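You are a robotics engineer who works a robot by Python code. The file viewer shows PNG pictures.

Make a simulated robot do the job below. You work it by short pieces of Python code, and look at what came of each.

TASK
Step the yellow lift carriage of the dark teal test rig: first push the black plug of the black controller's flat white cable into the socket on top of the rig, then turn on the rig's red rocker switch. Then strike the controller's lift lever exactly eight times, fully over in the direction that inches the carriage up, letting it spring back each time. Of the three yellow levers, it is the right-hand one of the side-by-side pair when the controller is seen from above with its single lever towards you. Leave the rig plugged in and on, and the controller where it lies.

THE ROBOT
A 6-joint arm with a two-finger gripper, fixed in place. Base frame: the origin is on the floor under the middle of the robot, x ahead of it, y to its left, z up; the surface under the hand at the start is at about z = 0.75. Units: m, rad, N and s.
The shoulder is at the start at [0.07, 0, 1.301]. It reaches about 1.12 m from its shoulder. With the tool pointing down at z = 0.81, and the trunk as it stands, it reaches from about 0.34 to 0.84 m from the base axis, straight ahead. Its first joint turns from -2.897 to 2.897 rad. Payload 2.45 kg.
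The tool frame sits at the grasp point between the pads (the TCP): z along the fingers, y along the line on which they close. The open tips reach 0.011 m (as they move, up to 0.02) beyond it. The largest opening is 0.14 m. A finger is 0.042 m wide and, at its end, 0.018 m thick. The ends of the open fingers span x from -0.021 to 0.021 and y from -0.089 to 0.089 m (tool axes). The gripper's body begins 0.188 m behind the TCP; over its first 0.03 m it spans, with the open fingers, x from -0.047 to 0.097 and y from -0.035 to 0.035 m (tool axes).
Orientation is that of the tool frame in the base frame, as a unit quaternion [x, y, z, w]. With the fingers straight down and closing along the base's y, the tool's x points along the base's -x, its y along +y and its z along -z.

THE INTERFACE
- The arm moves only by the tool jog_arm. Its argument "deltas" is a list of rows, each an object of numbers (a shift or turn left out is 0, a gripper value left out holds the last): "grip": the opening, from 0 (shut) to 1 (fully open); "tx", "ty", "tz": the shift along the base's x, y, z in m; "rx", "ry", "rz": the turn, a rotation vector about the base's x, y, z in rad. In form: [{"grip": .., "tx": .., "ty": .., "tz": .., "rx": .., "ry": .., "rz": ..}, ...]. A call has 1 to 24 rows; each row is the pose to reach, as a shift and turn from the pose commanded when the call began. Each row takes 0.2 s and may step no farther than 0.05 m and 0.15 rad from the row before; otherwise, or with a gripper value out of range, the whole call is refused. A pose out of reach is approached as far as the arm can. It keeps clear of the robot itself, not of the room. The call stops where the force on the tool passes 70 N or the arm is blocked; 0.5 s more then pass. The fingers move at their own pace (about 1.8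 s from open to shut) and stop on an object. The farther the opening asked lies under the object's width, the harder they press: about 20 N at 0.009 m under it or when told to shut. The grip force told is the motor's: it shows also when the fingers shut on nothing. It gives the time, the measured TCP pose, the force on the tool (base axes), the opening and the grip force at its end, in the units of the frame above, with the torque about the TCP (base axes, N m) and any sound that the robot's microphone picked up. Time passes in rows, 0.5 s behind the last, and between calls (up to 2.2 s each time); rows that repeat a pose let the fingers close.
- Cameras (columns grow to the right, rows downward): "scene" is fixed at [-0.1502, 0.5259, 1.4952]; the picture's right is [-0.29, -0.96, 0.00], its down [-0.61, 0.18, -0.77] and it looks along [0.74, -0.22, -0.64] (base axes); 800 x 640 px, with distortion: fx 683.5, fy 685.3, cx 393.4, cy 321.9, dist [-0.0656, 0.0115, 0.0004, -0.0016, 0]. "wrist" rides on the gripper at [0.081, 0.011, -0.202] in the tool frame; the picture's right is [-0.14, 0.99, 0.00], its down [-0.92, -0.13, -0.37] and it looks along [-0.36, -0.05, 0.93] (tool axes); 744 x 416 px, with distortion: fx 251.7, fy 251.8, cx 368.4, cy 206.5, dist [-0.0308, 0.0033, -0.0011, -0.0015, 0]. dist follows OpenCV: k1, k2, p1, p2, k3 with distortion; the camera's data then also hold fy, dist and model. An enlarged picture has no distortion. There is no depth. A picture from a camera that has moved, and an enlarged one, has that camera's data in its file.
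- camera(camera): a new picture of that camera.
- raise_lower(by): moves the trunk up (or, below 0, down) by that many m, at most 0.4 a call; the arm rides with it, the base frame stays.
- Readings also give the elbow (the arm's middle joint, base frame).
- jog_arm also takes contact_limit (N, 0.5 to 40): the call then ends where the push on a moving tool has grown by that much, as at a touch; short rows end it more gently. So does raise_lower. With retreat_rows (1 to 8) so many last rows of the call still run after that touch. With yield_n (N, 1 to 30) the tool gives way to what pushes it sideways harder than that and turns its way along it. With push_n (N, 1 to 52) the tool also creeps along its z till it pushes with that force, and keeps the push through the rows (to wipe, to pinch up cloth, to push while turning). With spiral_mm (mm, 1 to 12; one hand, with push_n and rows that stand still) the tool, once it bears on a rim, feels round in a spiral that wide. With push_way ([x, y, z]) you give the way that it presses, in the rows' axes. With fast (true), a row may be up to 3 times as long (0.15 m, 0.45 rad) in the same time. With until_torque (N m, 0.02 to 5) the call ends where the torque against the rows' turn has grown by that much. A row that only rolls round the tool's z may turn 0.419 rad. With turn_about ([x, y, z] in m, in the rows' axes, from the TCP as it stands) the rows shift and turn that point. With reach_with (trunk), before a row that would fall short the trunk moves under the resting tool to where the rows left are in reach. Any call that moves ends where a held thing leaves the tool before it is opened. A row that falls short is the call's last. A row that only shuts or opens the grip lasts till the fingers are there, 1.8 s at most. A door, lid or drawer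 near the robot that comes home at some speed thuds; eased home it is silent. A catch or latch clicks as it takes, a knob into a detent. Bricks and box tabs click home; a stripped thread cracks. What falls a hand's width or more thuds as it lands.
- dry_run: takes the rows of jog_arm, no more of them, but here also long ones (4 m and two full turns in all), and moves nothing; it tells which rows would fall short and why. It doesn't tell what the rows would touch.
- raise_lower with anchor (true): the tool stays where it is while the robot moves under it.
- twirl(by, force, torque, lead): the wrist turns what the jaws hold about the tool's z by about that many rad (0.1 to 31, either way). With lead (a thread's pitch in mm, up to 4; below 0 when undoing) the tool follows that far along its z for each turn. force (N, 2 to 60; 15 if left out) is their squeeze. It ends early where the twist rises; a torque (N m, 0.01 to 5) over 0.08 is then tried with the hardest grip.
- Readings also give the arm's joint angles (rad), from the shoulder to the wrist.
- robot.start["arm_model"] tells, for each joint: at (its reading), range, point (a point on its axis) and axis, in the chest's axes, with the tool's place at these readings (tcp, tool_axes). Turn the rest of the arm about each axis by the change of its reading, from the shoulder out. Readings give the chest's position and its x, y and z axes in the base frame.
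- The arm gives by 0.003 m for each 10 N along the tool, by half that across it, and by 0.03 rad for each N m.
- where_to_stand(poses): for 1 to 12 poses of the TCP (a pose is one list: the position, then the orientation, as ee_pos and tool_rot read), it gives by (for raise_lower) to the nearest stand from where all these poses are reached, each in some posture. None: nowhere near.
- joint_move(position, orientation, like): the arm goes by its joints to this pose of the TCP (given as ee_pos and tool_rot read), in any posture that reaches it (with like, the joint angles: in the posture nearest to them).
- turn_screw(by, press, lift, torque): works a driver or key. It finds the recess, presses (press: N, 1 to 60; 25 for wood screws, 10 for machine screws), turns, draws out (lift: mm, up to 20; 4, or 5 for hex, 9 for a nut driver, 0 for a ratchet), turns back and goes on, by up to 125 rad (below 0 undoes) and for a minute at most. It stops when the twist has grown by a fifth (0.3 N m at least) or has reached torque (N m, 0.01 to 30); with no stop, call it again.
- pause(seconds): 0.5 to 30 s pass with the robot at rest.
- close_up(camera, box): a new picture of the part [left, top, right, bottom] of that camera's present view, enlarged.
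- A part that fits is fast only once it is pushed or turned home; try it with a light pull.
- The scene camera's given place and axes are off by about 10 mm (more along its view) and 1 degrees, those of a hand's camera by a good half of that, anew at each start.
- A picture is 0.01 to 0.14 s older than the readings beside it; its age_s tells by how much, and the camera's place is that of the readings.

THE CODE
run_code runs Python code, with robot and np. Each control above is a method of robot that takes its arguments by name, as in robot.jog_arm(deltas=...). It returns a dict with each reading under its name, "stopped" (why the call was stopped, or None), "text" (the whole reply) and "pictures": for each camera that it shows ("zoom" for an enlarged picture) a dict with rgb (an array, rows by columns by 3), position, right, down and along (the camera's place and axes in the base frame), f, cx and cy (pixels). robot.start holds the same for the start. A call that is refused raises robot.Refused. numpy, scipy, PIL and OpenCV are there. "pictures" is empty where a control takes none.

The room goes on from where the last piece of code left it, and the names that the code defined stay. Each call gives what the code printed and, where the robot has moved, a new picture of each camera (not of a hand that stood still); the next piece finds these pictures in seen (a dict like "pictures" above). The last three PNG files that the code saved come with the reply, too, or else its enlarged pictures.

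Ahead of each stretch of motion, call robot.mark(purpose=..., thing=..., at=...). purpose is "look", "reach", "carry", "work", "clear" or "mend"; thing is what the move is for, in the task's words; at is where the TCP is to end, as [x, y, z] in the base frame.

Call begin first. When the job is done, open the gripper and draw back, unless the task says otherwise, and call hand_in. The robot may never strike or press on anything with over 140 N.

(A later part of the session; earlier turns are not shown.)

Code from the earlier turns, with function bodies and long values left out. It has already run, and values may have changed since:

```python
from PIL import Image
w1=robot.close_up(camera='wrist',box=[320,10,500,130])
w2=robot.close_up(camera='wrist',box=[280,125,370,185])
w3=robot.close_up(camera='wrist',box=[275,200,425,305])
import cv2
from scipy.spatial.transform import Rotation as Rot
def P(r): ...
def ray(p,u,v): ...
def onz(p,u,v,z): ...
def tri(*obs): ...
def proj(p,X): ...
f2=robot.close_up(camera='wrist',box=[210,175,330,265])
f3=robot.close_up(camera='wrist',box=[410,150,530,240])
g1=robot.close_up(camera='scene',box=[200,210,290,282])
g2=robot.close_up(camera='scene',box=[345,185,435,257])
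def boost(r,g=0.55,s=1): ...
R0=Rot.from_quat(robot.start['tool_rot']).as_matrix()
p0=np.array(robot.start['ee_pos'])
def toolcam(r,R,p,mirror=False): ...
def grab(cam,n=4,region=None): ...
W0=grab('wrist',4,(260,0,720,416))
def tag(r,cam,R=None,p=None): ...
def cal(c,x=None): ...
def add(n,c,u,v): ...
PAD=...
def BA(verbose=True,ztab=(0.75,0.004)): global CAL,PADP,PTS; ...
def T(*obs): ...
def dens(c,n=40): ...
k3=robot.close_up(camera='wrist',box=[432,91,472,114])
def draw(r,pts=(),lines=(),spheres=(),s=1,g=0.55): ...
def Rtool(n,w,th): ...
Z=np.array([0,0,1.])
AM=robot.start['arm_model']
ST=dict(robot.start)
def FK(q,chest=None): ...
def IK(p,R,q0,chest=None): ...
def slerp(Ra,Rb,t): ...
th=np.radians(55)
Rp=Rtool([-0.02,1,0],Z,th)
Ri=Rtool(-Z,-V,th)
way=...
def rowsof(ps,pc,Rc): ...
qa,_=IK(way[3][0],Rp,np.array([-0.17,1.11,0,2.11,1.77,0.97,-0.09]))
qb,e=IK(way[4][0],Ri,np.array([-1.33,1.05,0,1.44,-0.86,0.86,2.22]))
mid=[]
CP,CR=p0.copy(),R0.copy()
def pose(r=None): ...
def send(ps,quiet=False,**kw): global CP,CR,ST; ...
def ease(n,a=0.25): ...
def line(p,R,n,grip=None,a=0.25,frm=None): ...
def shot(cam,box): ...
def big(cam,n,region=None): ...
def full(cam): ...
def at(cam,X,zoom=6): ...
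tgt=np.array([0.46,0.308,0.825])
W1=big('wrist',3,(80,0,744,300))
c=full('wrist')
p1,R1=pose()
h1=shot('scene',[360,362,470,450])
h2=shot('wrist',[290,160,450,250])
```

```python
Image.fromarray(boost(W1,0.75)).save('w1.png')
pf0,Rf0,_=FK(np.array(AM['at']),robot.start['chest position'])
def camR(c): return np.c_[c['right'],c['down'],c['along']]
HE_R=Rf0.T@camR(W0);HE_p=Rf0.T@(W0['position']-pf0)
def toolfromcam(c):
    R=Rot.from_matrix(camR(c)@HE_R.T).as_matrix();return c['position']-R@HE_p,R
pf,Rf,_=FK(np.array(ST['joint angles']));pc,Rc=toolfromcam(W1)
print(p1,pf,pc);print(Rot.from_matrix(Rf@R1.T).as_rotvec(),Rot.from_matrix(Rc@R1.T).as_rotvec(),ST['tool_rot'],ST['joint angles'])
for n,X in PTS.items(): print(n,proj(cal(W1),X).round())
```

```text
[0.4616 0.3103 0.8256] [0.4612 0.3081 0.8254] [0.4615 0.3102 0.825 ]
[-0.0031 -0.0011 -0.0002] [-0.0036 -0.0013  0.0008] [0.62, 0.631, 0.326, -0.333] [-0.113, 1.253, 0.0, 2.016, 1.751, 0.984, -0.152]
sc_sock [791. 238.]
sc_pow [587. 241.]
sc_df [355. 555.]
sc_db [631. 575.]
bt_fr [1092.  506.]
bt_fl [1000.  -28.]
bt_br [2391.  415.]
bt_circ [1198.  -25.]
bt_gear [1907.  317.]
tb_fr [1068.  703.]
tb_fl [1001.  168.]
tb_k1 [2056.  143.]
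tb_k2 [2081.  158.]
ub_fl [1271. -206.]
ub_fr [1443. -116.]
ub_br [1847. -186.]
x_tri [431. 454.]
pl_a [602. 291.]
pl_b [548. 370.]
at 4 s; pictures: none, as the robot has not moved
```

View /workdir/runs/start0/w1.png

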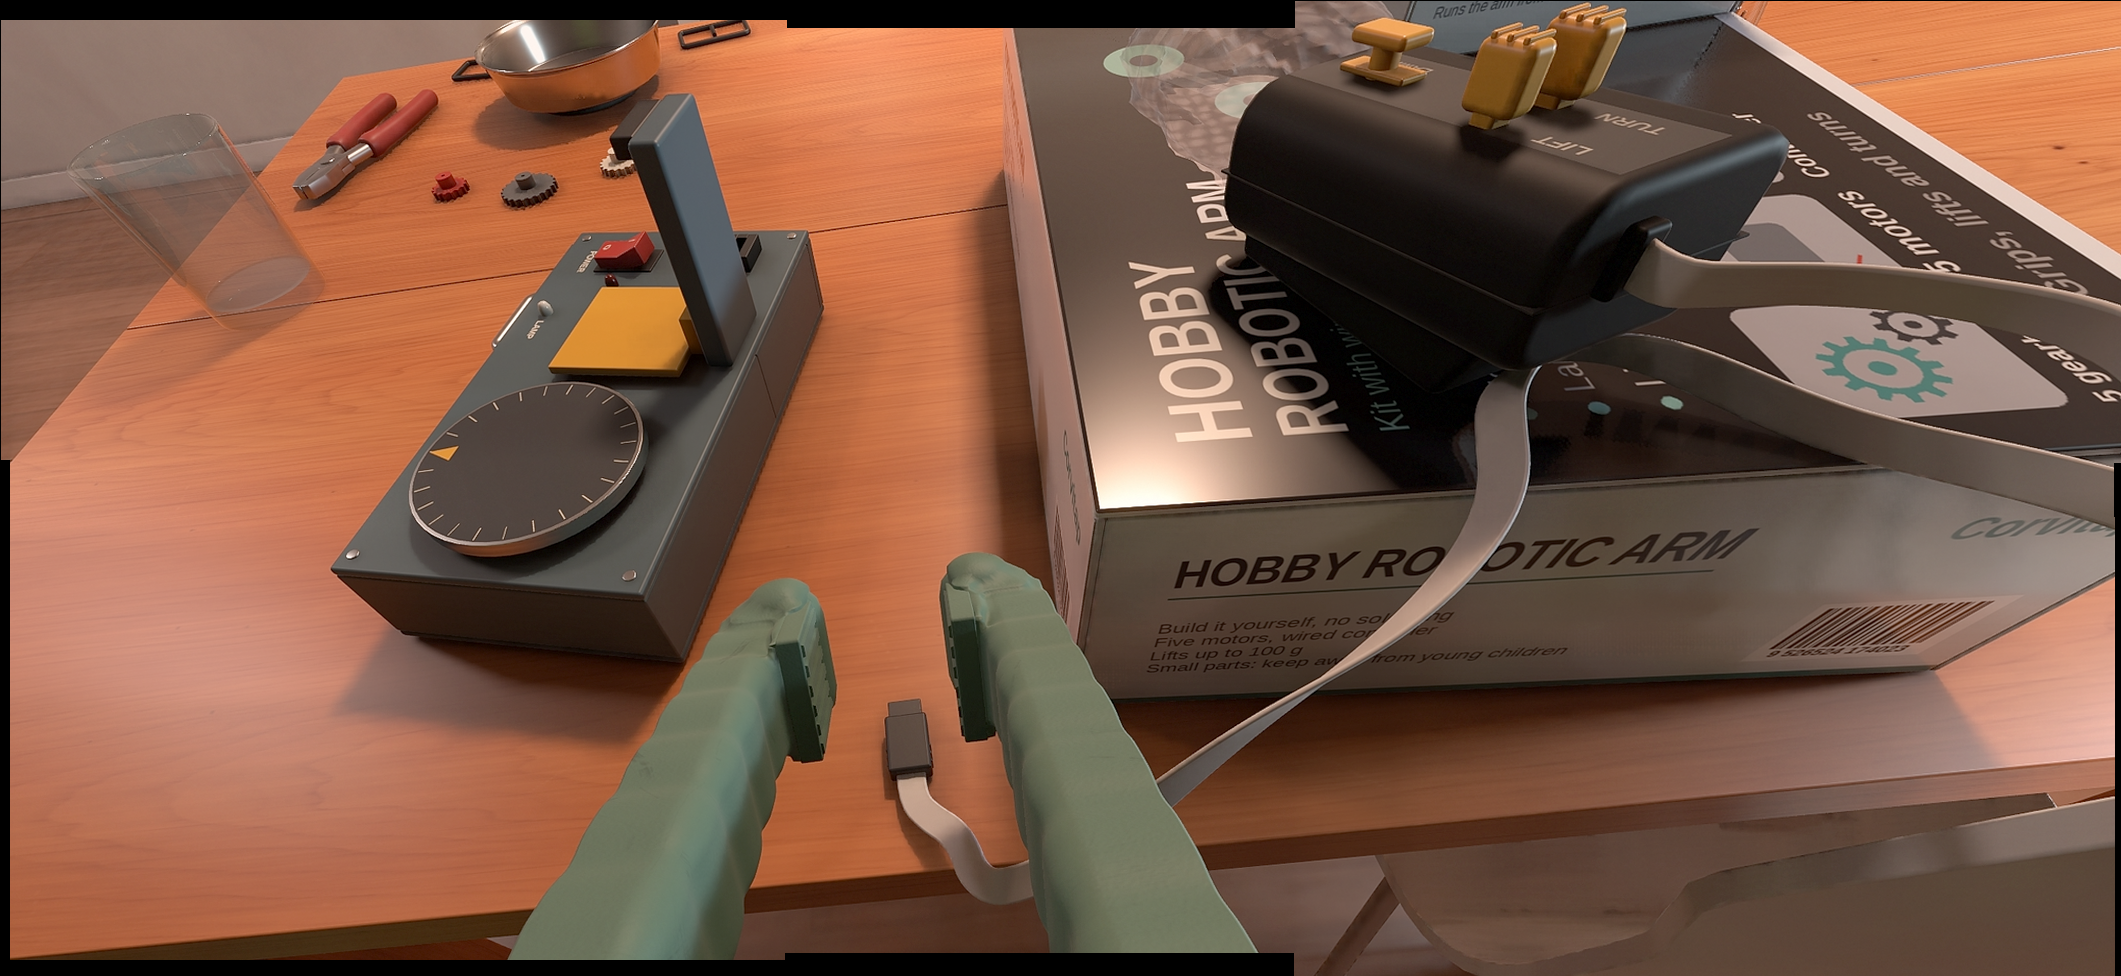

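```python
print(W1['rgb'].shape)
def patches(c,items,half=40,s=4,name='a.png',g=0.7):
    im=boost(c,g);out=[]
    for n,(u,v) in items:
        u0,v0=int(round(u/10))*10-half,int(round(v/10))*10-half
        M=np.array([[s,0,-u0*s],[0,s,-v0*s]],float);pt=cv2.warpAffine(im,M,(2*half*s,2*half*s),flags=cv2.INTER_CUBIC)
        cv2.drawMarker(pt,(int(round((u-u0)*s)),int(round((v-v0)*s))),(0,255,255),cv2.MARKER_CROSS,10,1)
        cv2.putText(pt,n,(3,14),0,0.5,(255,255,0),1);out.append((n,u0,v0,pt))
    cols=4;L=2*half*s;sheet=np.zeros((L*((len(out)+cols-1)//cols),L*cols,3),np.uint8);mp={}
    for i,(n,u0,v0,pt) in enumerate(out):
        x,y=(i%cols)*L,(i//cols)*L;sheet[y:y+L,x:x+L]=pt;mp[n]=(u0,v0,x,y)
    Image.fromarray(sheet).save(name)
    return lambda n,X,Y:(mp[n][0]+(X-mp[n][2])/s,mp[n][1]+(Y-mp[n][3])/s)
back=patches(W1,[(n,proj(cal(W1),PTS[n])) for n in('sc_sock','sc_pow','sc_df','sc_db','bt_fr','tb_fr','bt_gear','x_tri','pl_a','pl_b','tb_fl','tb_k1')])
Image.fromarray(boost(W1,0.55)[0:520,1150:2150]).resize((1600,832)).save('b.png')
```

```text
(976, 2121, 3)
at 4 s; pictures: a.png, b.png
```

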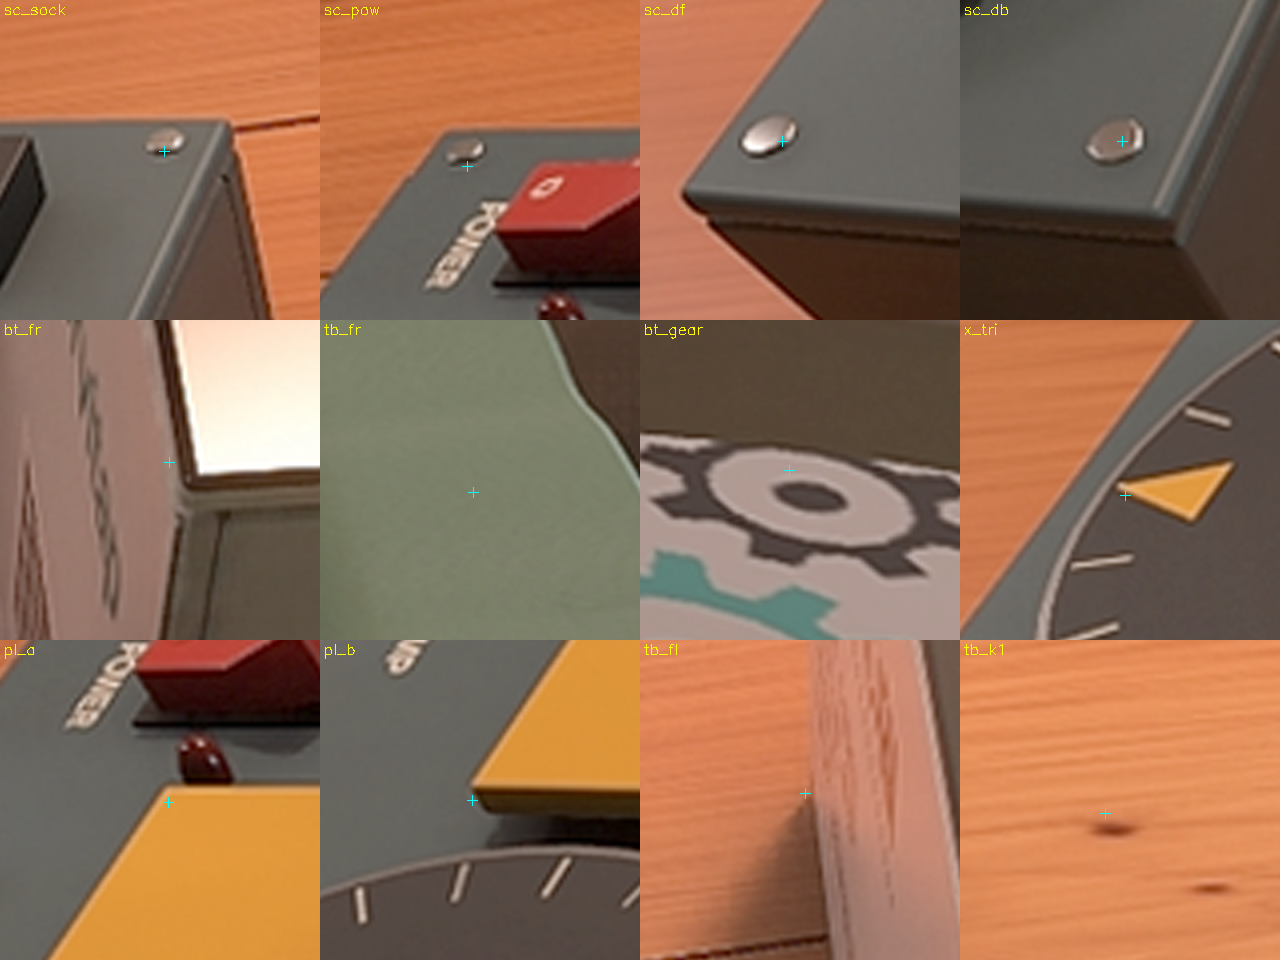

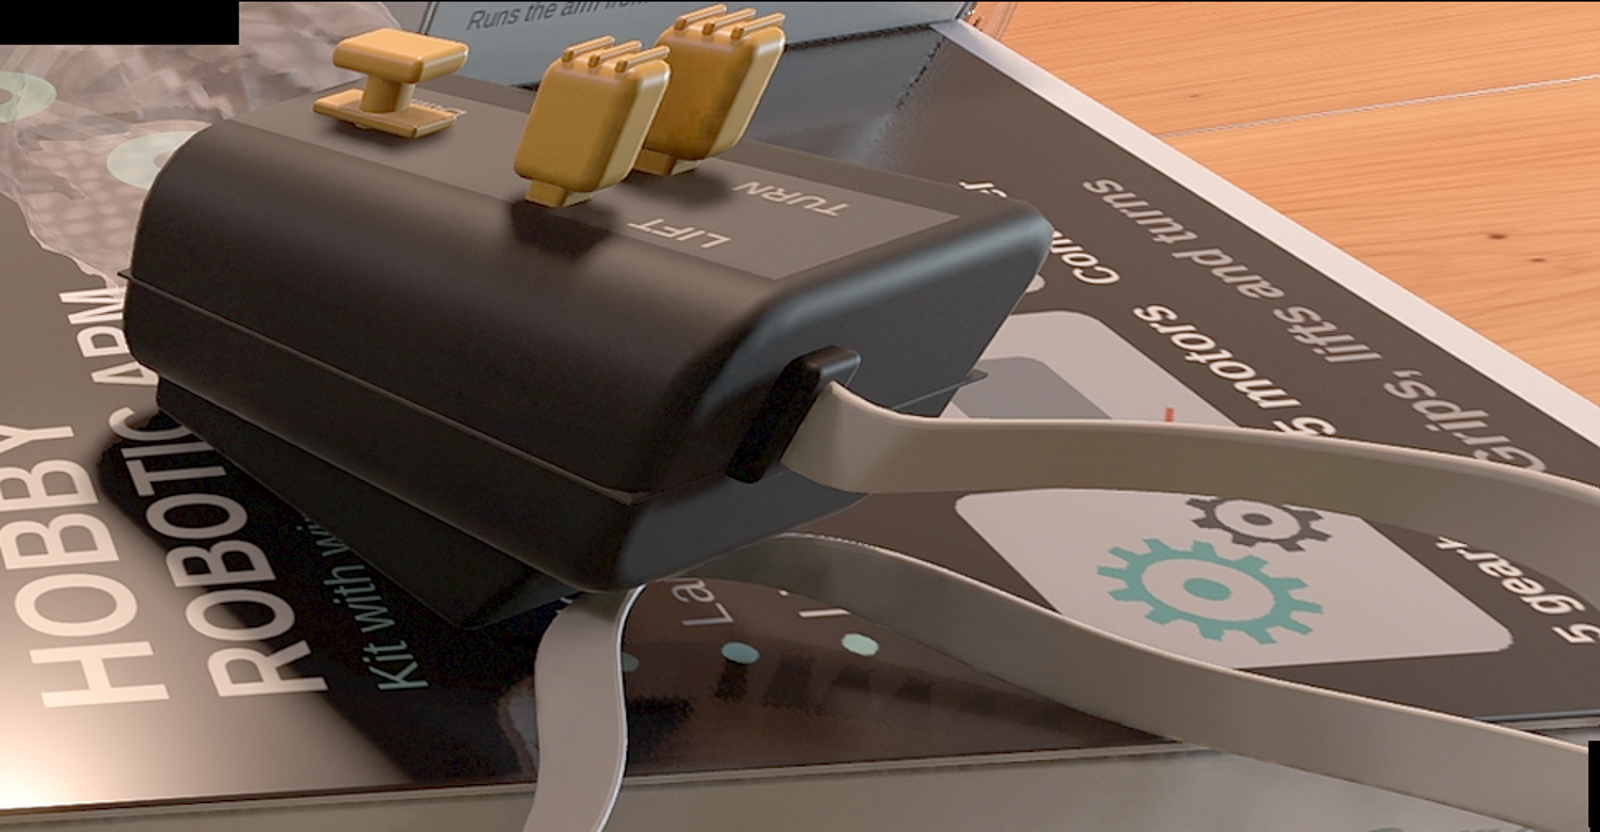

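```python
for n,X,Y in [('sc_sock',165,141),('sc_pow',466,151),('sc_df',769,135),('sc_db',1116,140),('bt_fr',182,500),('bt_gear',809,496),('x_tri',1116,486),('pl_a',165,787),('pl_b',473,787),('tb_k1',1113,829)]:
    add(n,W1,*back(n,X,Y))
add('tb_k2',W1,*back('tb_k1',1211,888))
s2=lambda X,Y:((X+0.5)/2-0.5,(Y+0.5)/2-0.5)
pm=(p1+pc)/2;Rm=slerp(R1,Rc,0.8)
for c in(W1,h1,h2): c['R']=Rm;c['p']=pm
for c in(W0,f2,f3,g1,g2,w1,w2,w3,k3): P(c)['R']=Rf0;P(c)['p']=pf0
PAD+=[(h1,*s2(660,195),2,1,1),(h1,*s2(637,160),3,1,1),(h1,*s2(830,350),2,-1,1),(h1,*s2(790,456),2,1,-1),(h1,*s2(812,498),3,1,-1),
(h2,*s2(393,354),2,1,-1),(h2,*s2(327,362),3,1,-1),(h2,*s2(470,716),2,-1,-1),(h2,*s2(404,726),3,-1,-1),(h2,*s2(868,290),2,1,1),(h2,*s2(937,283),3,1,1),(h2,*s2(911,661),2,-1,1),(h2,*s2(976,654),3,-1,1)]
for n,a,b,c in [('p_nR',(318,1093),(770,530),(413,204)),('p_nL',(354,1175),(671,540),(405,166)),('p_sR',(386,1047),(785,572),(389,213)),('p_sL',(427,1153),(662,586),(379,168)),('p_bR',(590,997),(803,740),(321,224)),('p_bL',(638,1101),(674,755),(311,179))]:
    add(n,h1,*s2(*a));add(n,h2,*s2(*b));add(n,w2,*c)
BA()
for n,a,b in [('pad far +y',(400,385),(848,173)),('bulb cut +y',(322,433),(851,125))]:
    X,e=T((h1,*s2(*a)),(h2,*s2(*b)));print(n,Rm.T@(X-pm),e)
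sp=[(pm+Rm@np.array([sx*0.012,sy*0.0255,0.0105]),0.009) for sx in(1,-1) for sy in(1,-1)]
ln=[]
for sy in(1,-1):
    cs_=[pm+Rm@np.array([x,sy*0.0158,z]) for x,z in[(0.016,-0.02),(0.016,0.02),(-0.016,0.02),(-0.016,-0.02)]]
    ln+=list(zip(cs_,cs_[1:]+cs_[:1]))
Image.fromarray(draw(h1,spheres=sp,lines=ln,s=2)).save('a1.png');Image.fromarray(draw(h2,spheres=sp,lines=ln,s=2)).save('b1.png')
```

```text
cost 50.29870763843003 n 122
CAL [-0.0045 -0.0083  0.0066 -0.0037 -0.0049 -0.0164 -0.0091  0.0024  0.0092 -0.0059 -0.0035 -0.0033]
sd  [0.0013 0.0008 0.0013 0.001  0.0012 0.0009 0.0003 0.0002 0.0009 0.0009 0.0007 0.0008]
pad [[ 0.0161  0.0631 -0.0332]
 [ 0.016   0.0681 -0.0348]
 [ 0.0156  0.0179 -0.0285]
 [ 0.0156  0.023  -0.0287]]
sc_sock [0.4219 0.5953 0.7978]
sc_pow [0.3083 0.6229 0.798 ]
sc_df [0.2543 0.4029 0.7979]
sc_db [0.3681 0.375  0.7977]
bt_fr [0.5196 0.3288 0.8487]
bt_fl [0.5502 0.7409 0.8493]
bt_br [0.8017 0.3084 0.849 ]
bt_circ [0.6444 0.688  0.8492]
bt_gear [0.7397 0.3607 0.849 ]
tb_fr [0.5204 0.3287 0.7495]
tb_fl [0.5505 0.7409 0.7496]
tb_k1 [1.0831 0.5984 0.7494]
tb_k2 [1.0811 0.5822 0.7494]
ub_fl [0.6767 0.724  0.9035]
ub_fr [0.6803 0.5532 0.9037]
ub_br [0.8162 0.5565 0.9036]
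x_tri [0.2795 0.4447 0.8083]
pl_a [0.3301 0.5586 0.8043]
pl_b [0.3154 0.4987 0.804 ]
p_nR [0.4661 0.3353 0.7565]
p_nL [0.4543 0.3351 0.7572]
p_sR [0.4675 0.3279 0.7591]
p_sL [0.4532 0.3278 0.7592]
p_bR [0.4679 0.3065 0.7586]
p_bL [0.4536 0.3062 0.7588]
  big sc_pow wrist [-0.7863  2.2753]
  big tb_k2 wrist [-1.1545 -2.3733]
pad far +y [0.0162 0.0184 0.0027] [0.0004 0.0004]
bulb cut +y [0.0177 0.019  0.0114] [0.0002 0.0002]
at 4 s; pictures: a1.png, b1.png
```

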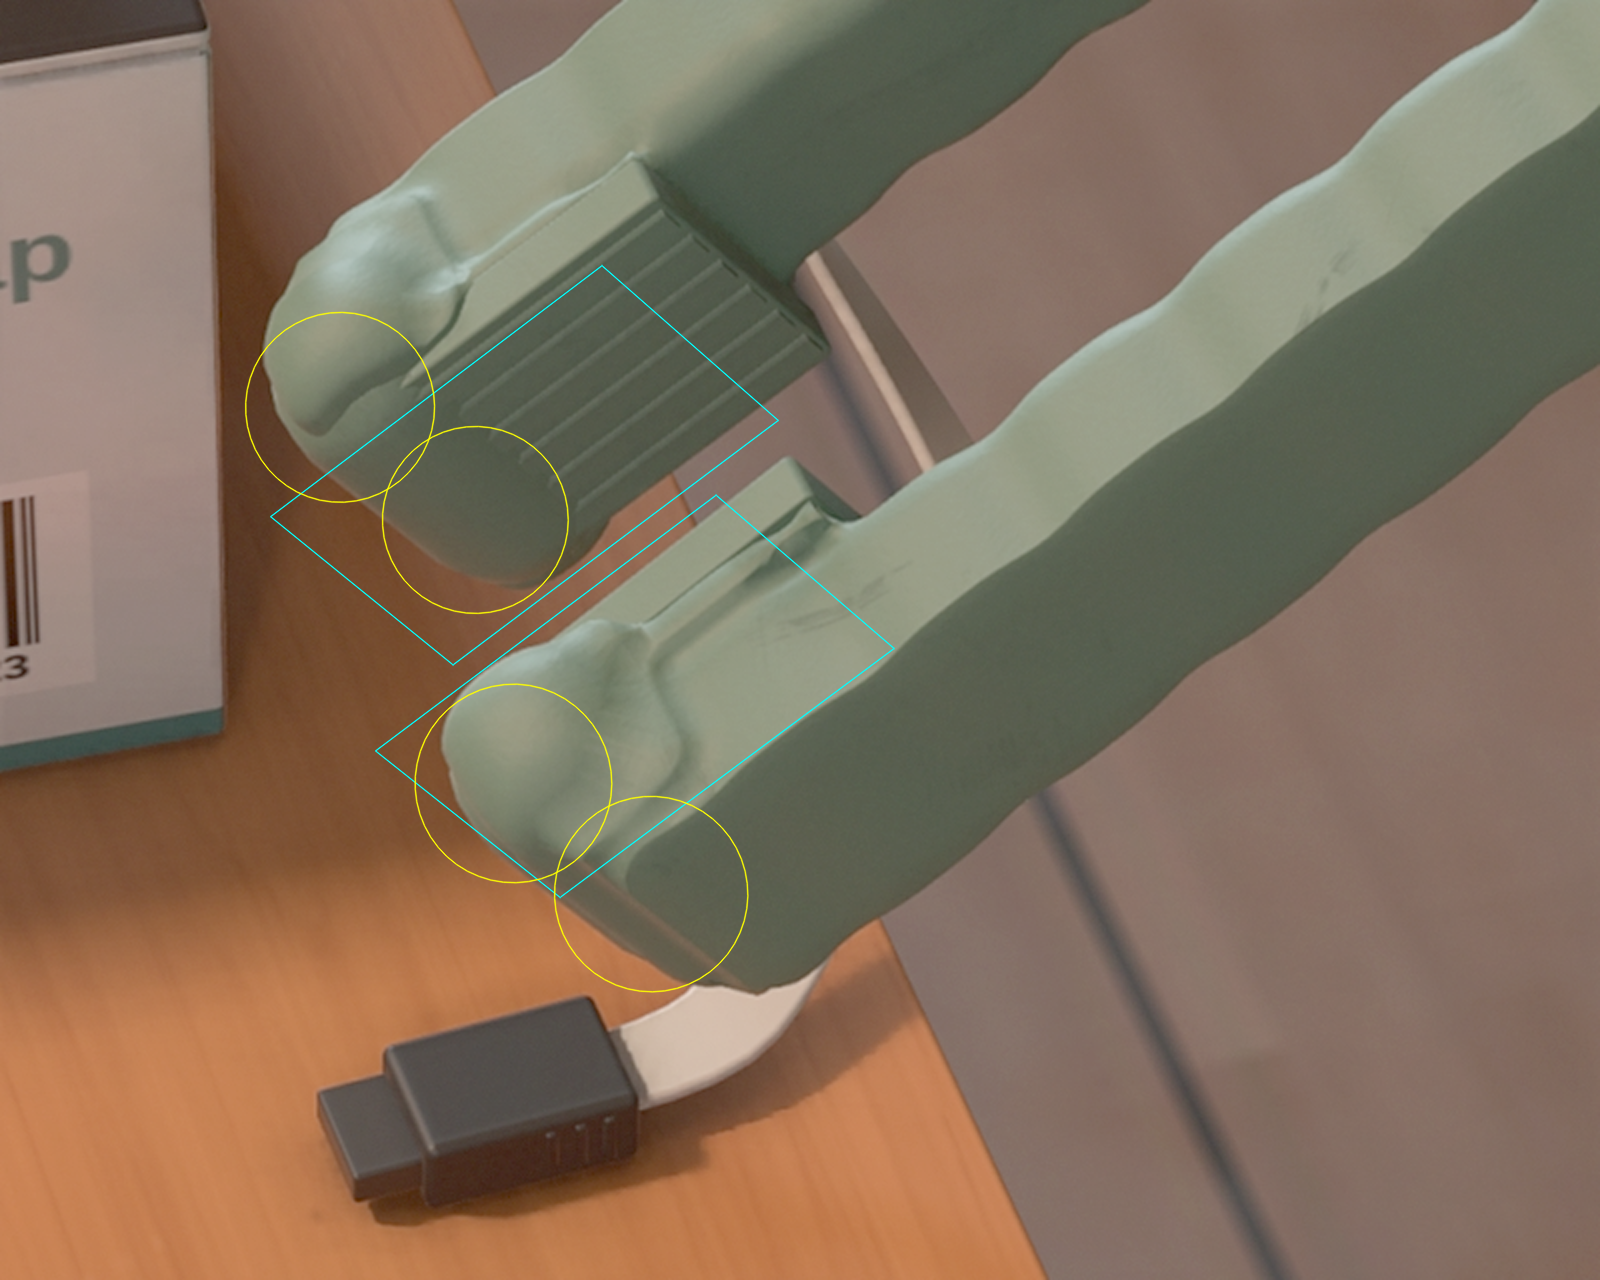

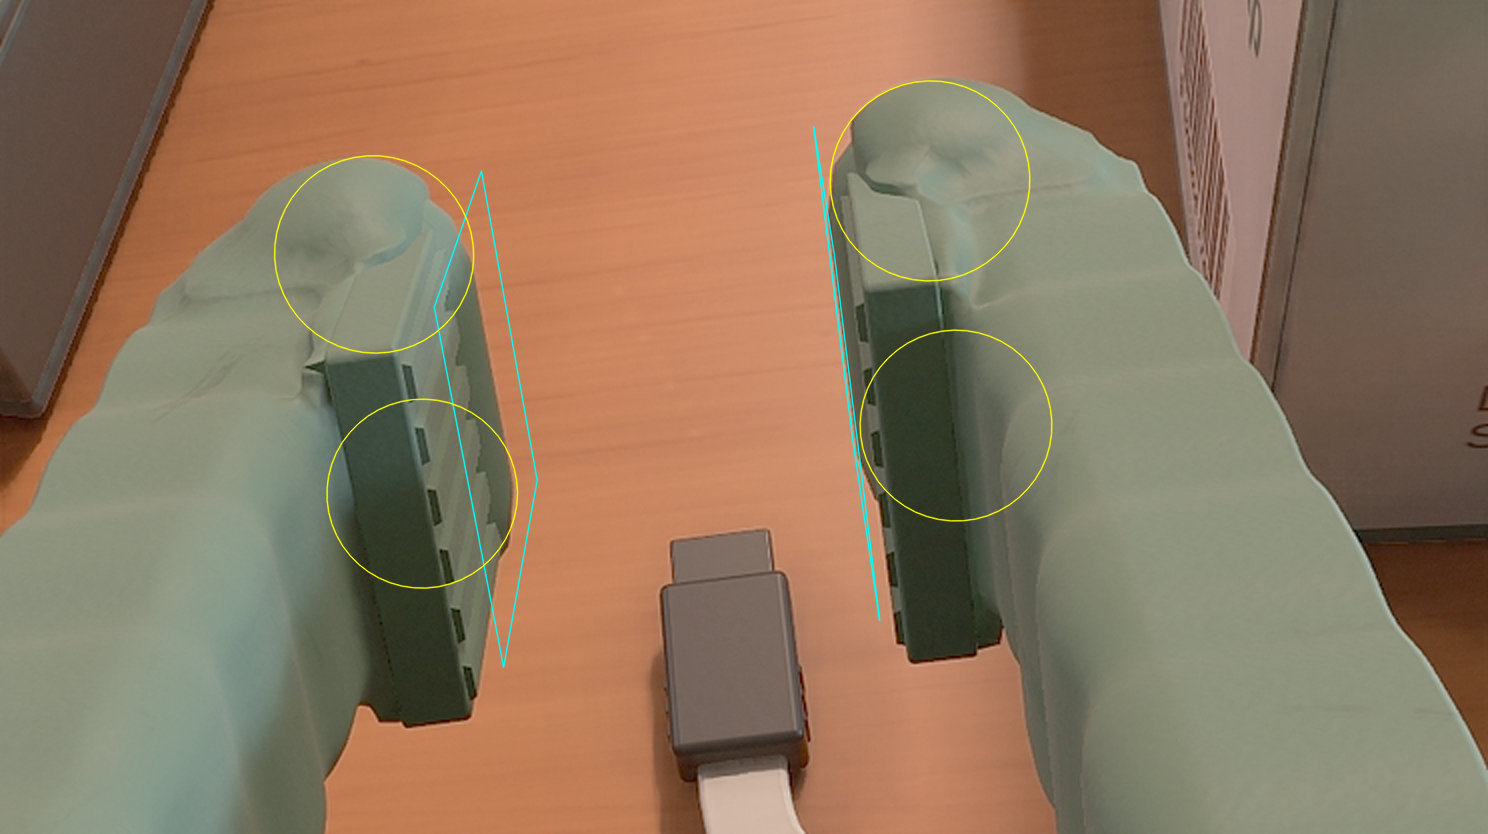

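```python
th=np.radians(65)
Rp=Rtool([-0.0186,1,0],Z,th)
G=np.array([0.4607,0.309,0.7745])
e=pose()[0]-CP
robot.mark(purpose='reach',thing='black plug',at=G.tolist())
r=send(line(G+[0,0,0.008]-e*0.7,Rp,6,a=0.35))
h3=shot('scene',[360,385,470,473]);h4=shot('wrist',[290,160,450,250])
print(toolfromcam(h4)[0])
pl=[PTS[n] for n in PTS if n.startswith('p_')]
Image.fromarray(draw(h3,pts=pl,s=2)).save('a2.png');Image.fromarray(draw(h4,pts=pl,s=2)).save('b2.png')
```

```text
time_s: 5.4
ee_pos: [0.4607, 0.3074, 0.7831]
tool_rot: [0.59, 0.603, 0.375, -0.385]
ft_force: [-0.2, -0.1, -0.5]
ft_torque: [0.03, 0.01, 0.04]
gripper_width: 0.0316
finger_force: 0.1
joint angles: [-0.045, 1.47, 0.0, 1.831, 1.665, 1.145, -0.171]
elbow: [0.4867, 0.0176, 1.3046]
joints allow a turn about the tool's z of: [3.142, -2.793]
trunk travel left (down, up): [-0.111, 0.119]
chest position: [0.04, 0.0, 1.3012]
chest axes: [[1.0, 0.0, -0.0002], [0.0, 1.0, 0.0], [0.0002, 0.0, 1.0]]
stopped: None | err [0.0011 0.     0.001 ] [-0.      0.002   0.0045]
[0.4612 0.3091 0.784 ]
at 5 s; pictures: scene, wrist, a2.png, b2.png
```

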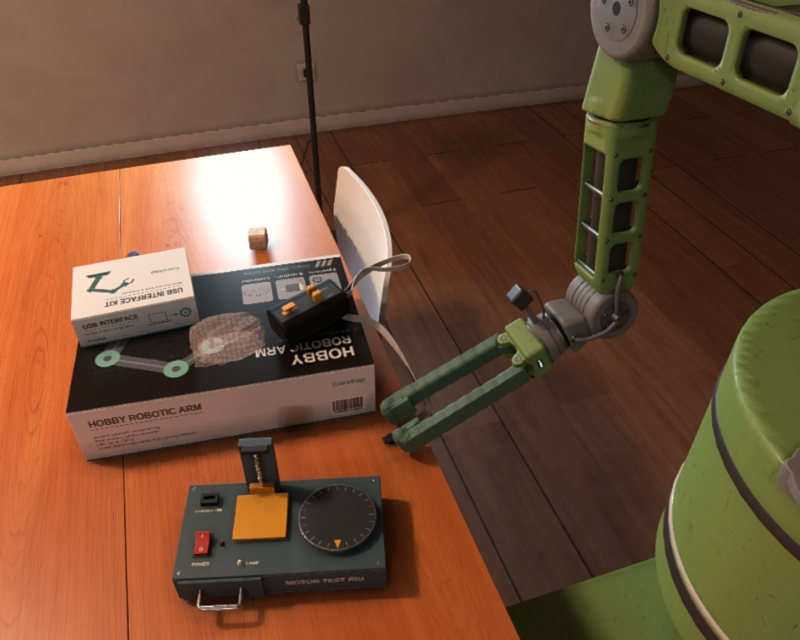

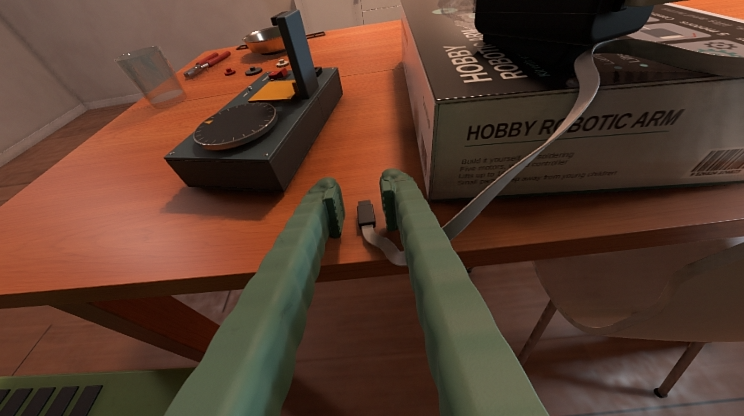

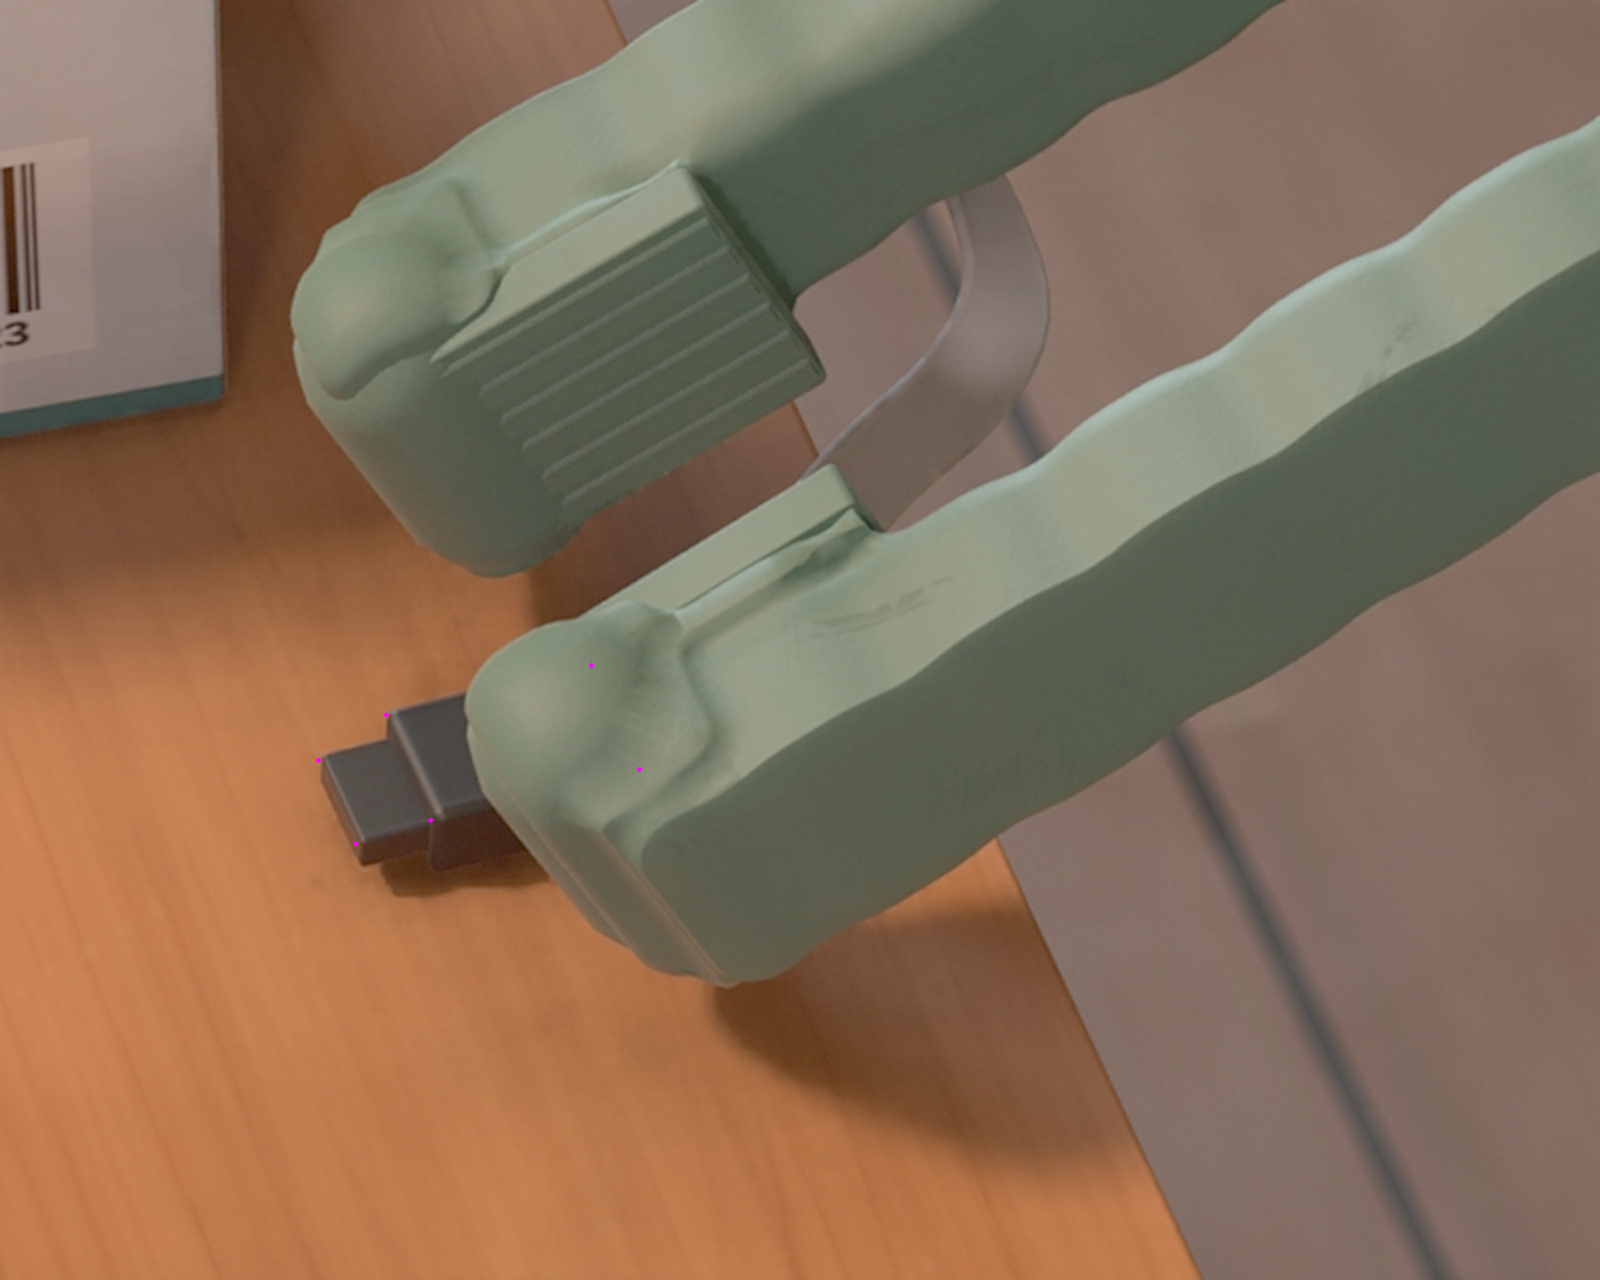

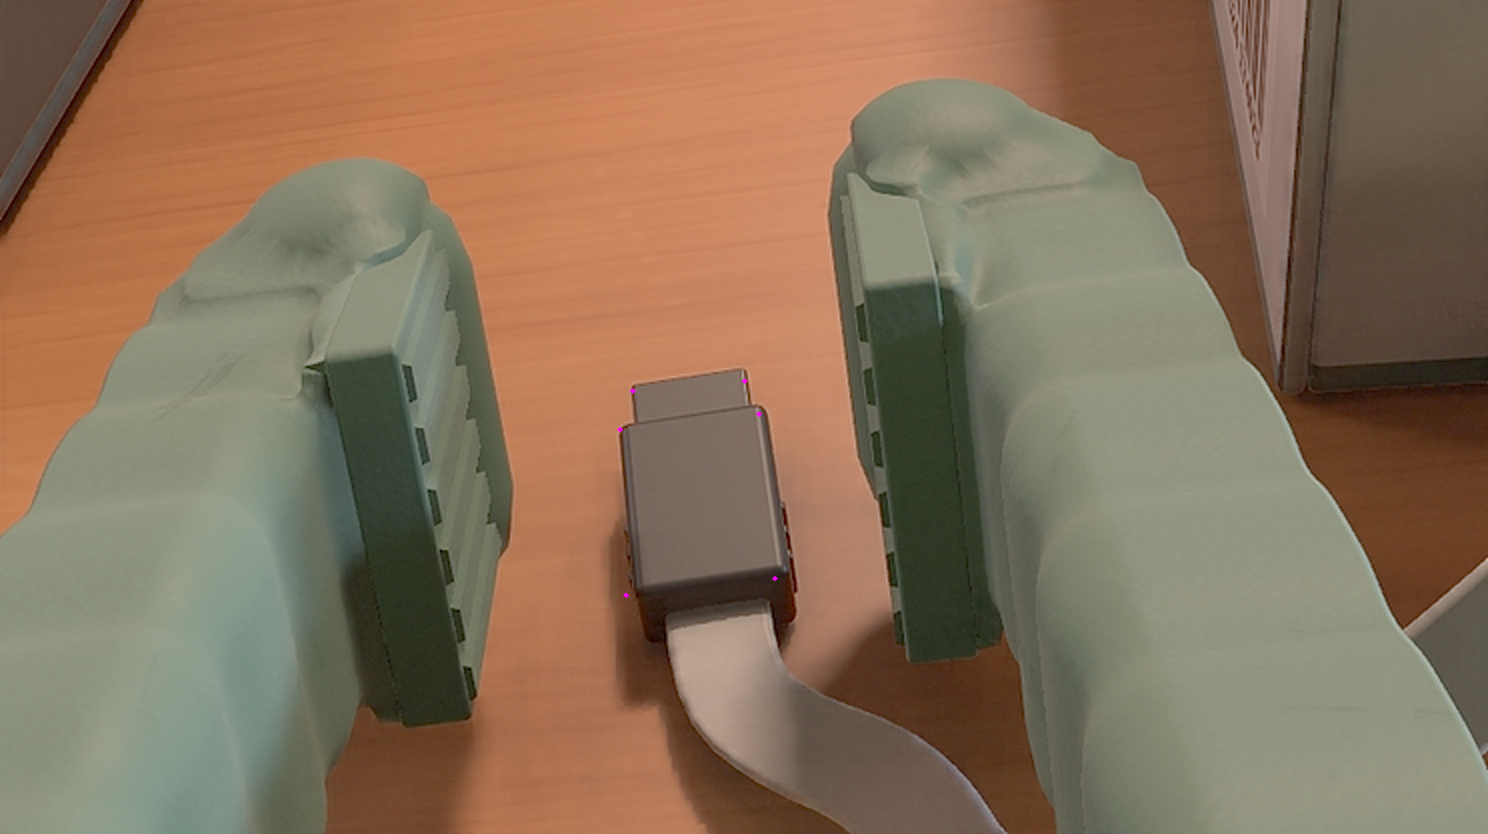

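```python
ps=[(CP+[0.0003,0.0005,-d],CR,0.17) for d in(0.003,0.0055,0.007,0.008,0.009,0.010,0.011,0.012,0.013)]
r=send(ps,contact_limit=2.5)
h3=shot('scene',[360,385,470,473]);h4=shot('wrist',[290,160,450,250])
print(toolfromcam(h4)[0])
Image.fromarray(draw(h3,pts=pl)).save('a3.png');Image.fromarray(draw(h4,pts=pl,s=2)).save('b3.png')
```

```text
time_s: 7.3
ee_pos: [0.4605, 0.3081, 0.7745]
tool_rot: [0.592, 0.6, 0.377, -0.384]
ft_force: [0.3, 0.1, 0.2]
ft_torque: [-0.06, -0.01, 0.0]
gripper_width: 0.0237
finger_force: 0.0
joint angles: [-0.047, 1.491, 0.0, 1.815, 1.677, 1.147, -0.178]
elbow: [0.4888, 0.0205, 1.2942]
joints allow a turn about the tool's z of: [3.142, -2.793]
trunk travel left (down, up): [-0.111, 0.119]
chest position: [0.0398, 0.0, 1.3012]
chest axes: [[1.0, 0.0, 0.0], [0.0, 1.0, 0.0], [0.0, 0.0, 1.0]]
stopped in row 7: the force on the tool changed by as much as was asked; the commanded pose now lies on the row's line, as far along as the tool got
stopped: stopped in row 7: the force on the tool changed by as much as was asked; the commanded pose now lies on the row's line, as far along as the tool got | err [0.0006 0.0002 0.0054] [ 0.0019  0.0023 -0.0037]
[0.462  0.3097 0.7747]
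at 7 s; pictures: scene, wrist, a3.png, b3.png
```

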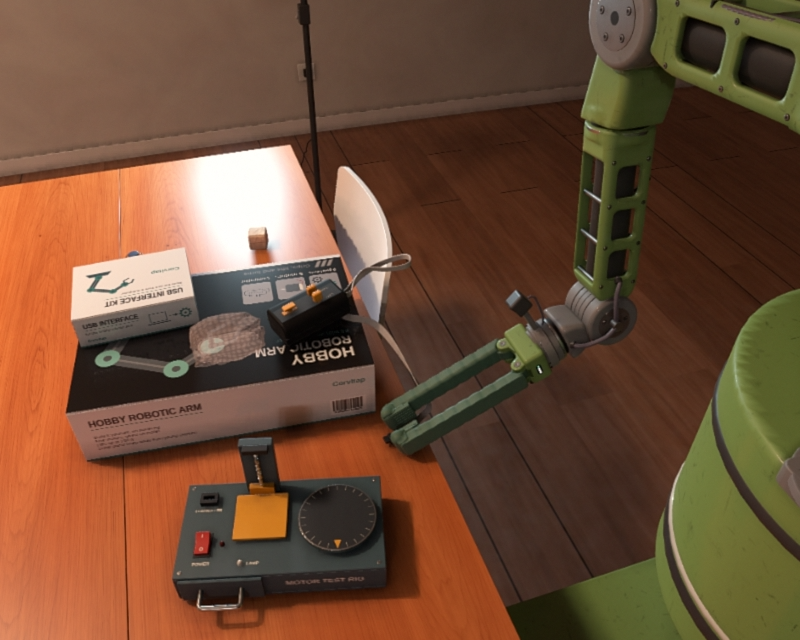

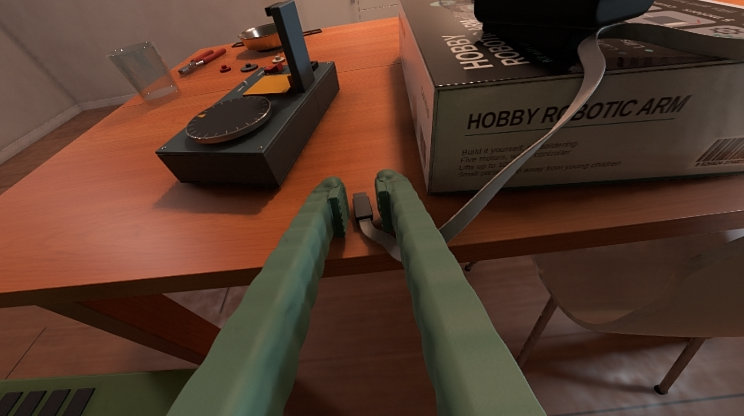

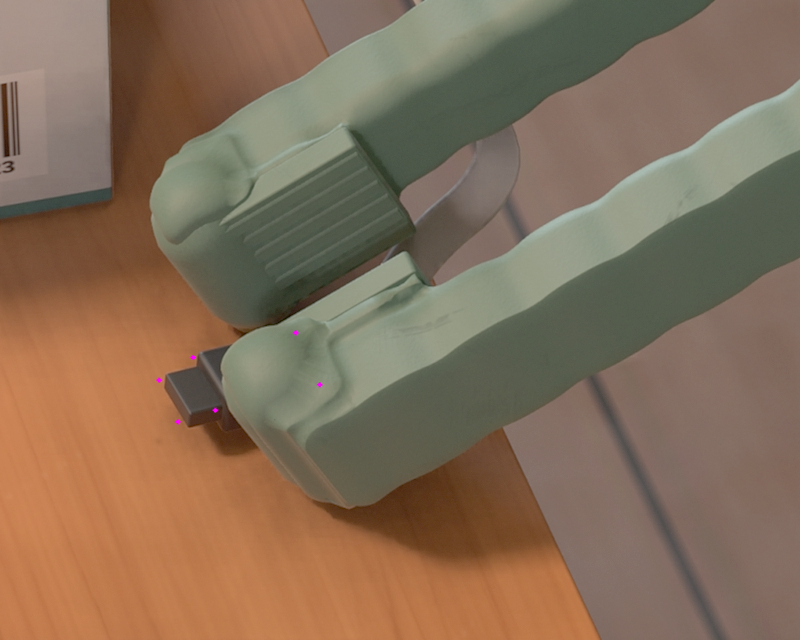

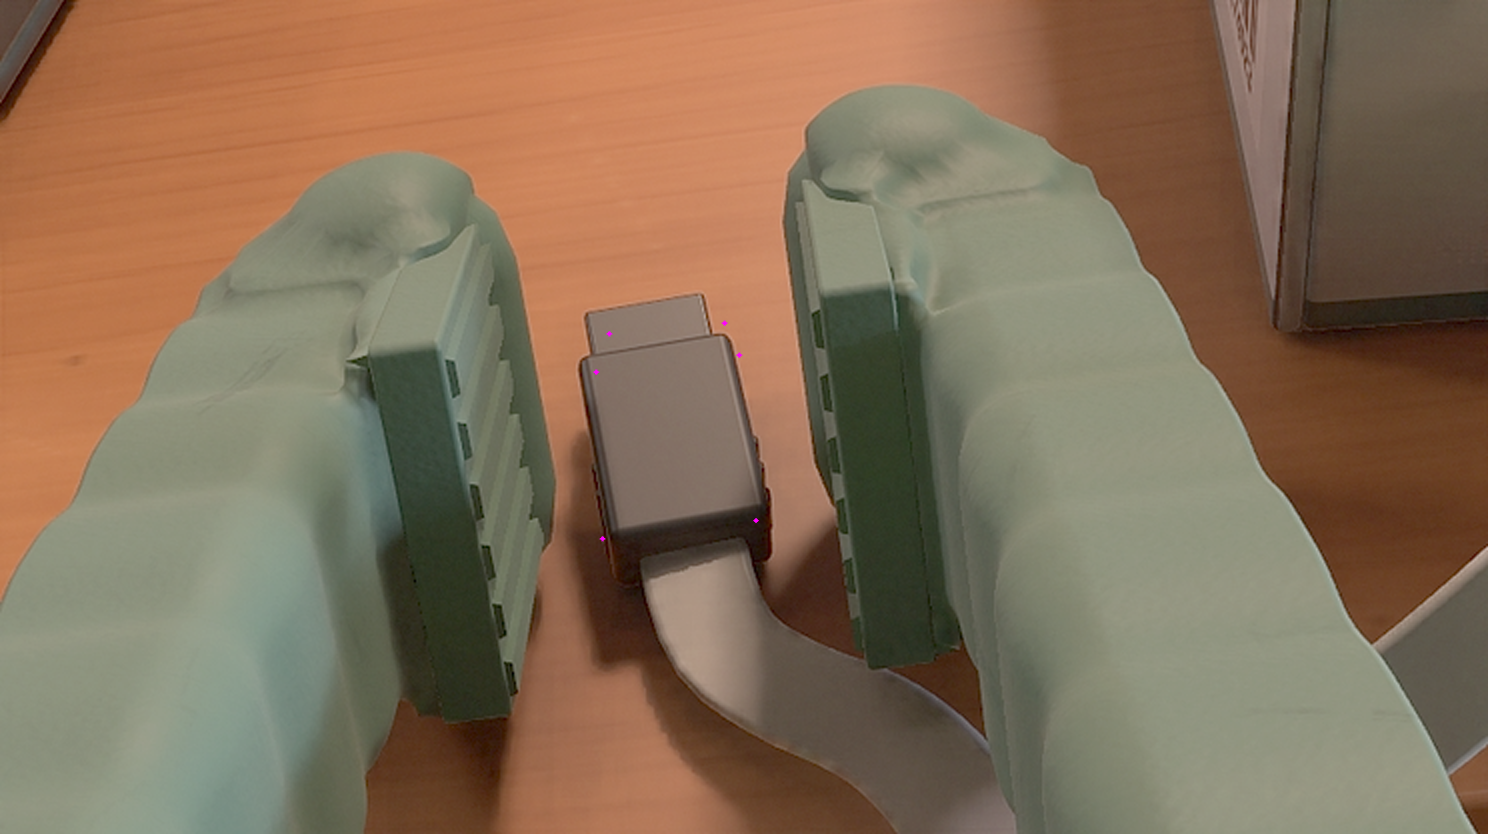

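```python
r=send([(CP,CR,0.0)])
h3=shot('scene',[360,385,470,473]);h4=shot('wrist',[300,165,424,235])
Image.fromarray(draw(h3)).save('a4.png');Image.fromarray(draw(h4,s=2)).save('b4.png')
```

```text
time_s: 8.1
ee_pos: [0.4605, 0.3081, 0.7745]
tool_rot: [0.592, 0.6, 0.377, -0.384]
ft_force: [0.0, 0.2, 0.1]
mean force: [-0.34, -0.06, 0.07]
ft_torque: [0.02, 0.01, 0.01]
gripper_width: 0.0151
finger_force: 19.4
joint angles: [-0.047, 1.491, 0.0, 1.815, 1.679, 1.147, -0.178]
elbow: [0.4888, 0.0205, 1.2942]
joints allow a turn about the tool's z of: [3.142, -2.793]
trunk travel left (down, up): [-0.111, 0.119]
chest position: [0.0398, 0.0, 1.3012]
chest axes: [[1.0, 0.0, 0.0], [0.0, 1.0, 0.0], [0.0, 0.0, 1.0]]
stopped: None | err [0. 0. 0.] [0. 0. 0.]
at 8 s; pictures: scene, wrist, a4.png, b4.png
```

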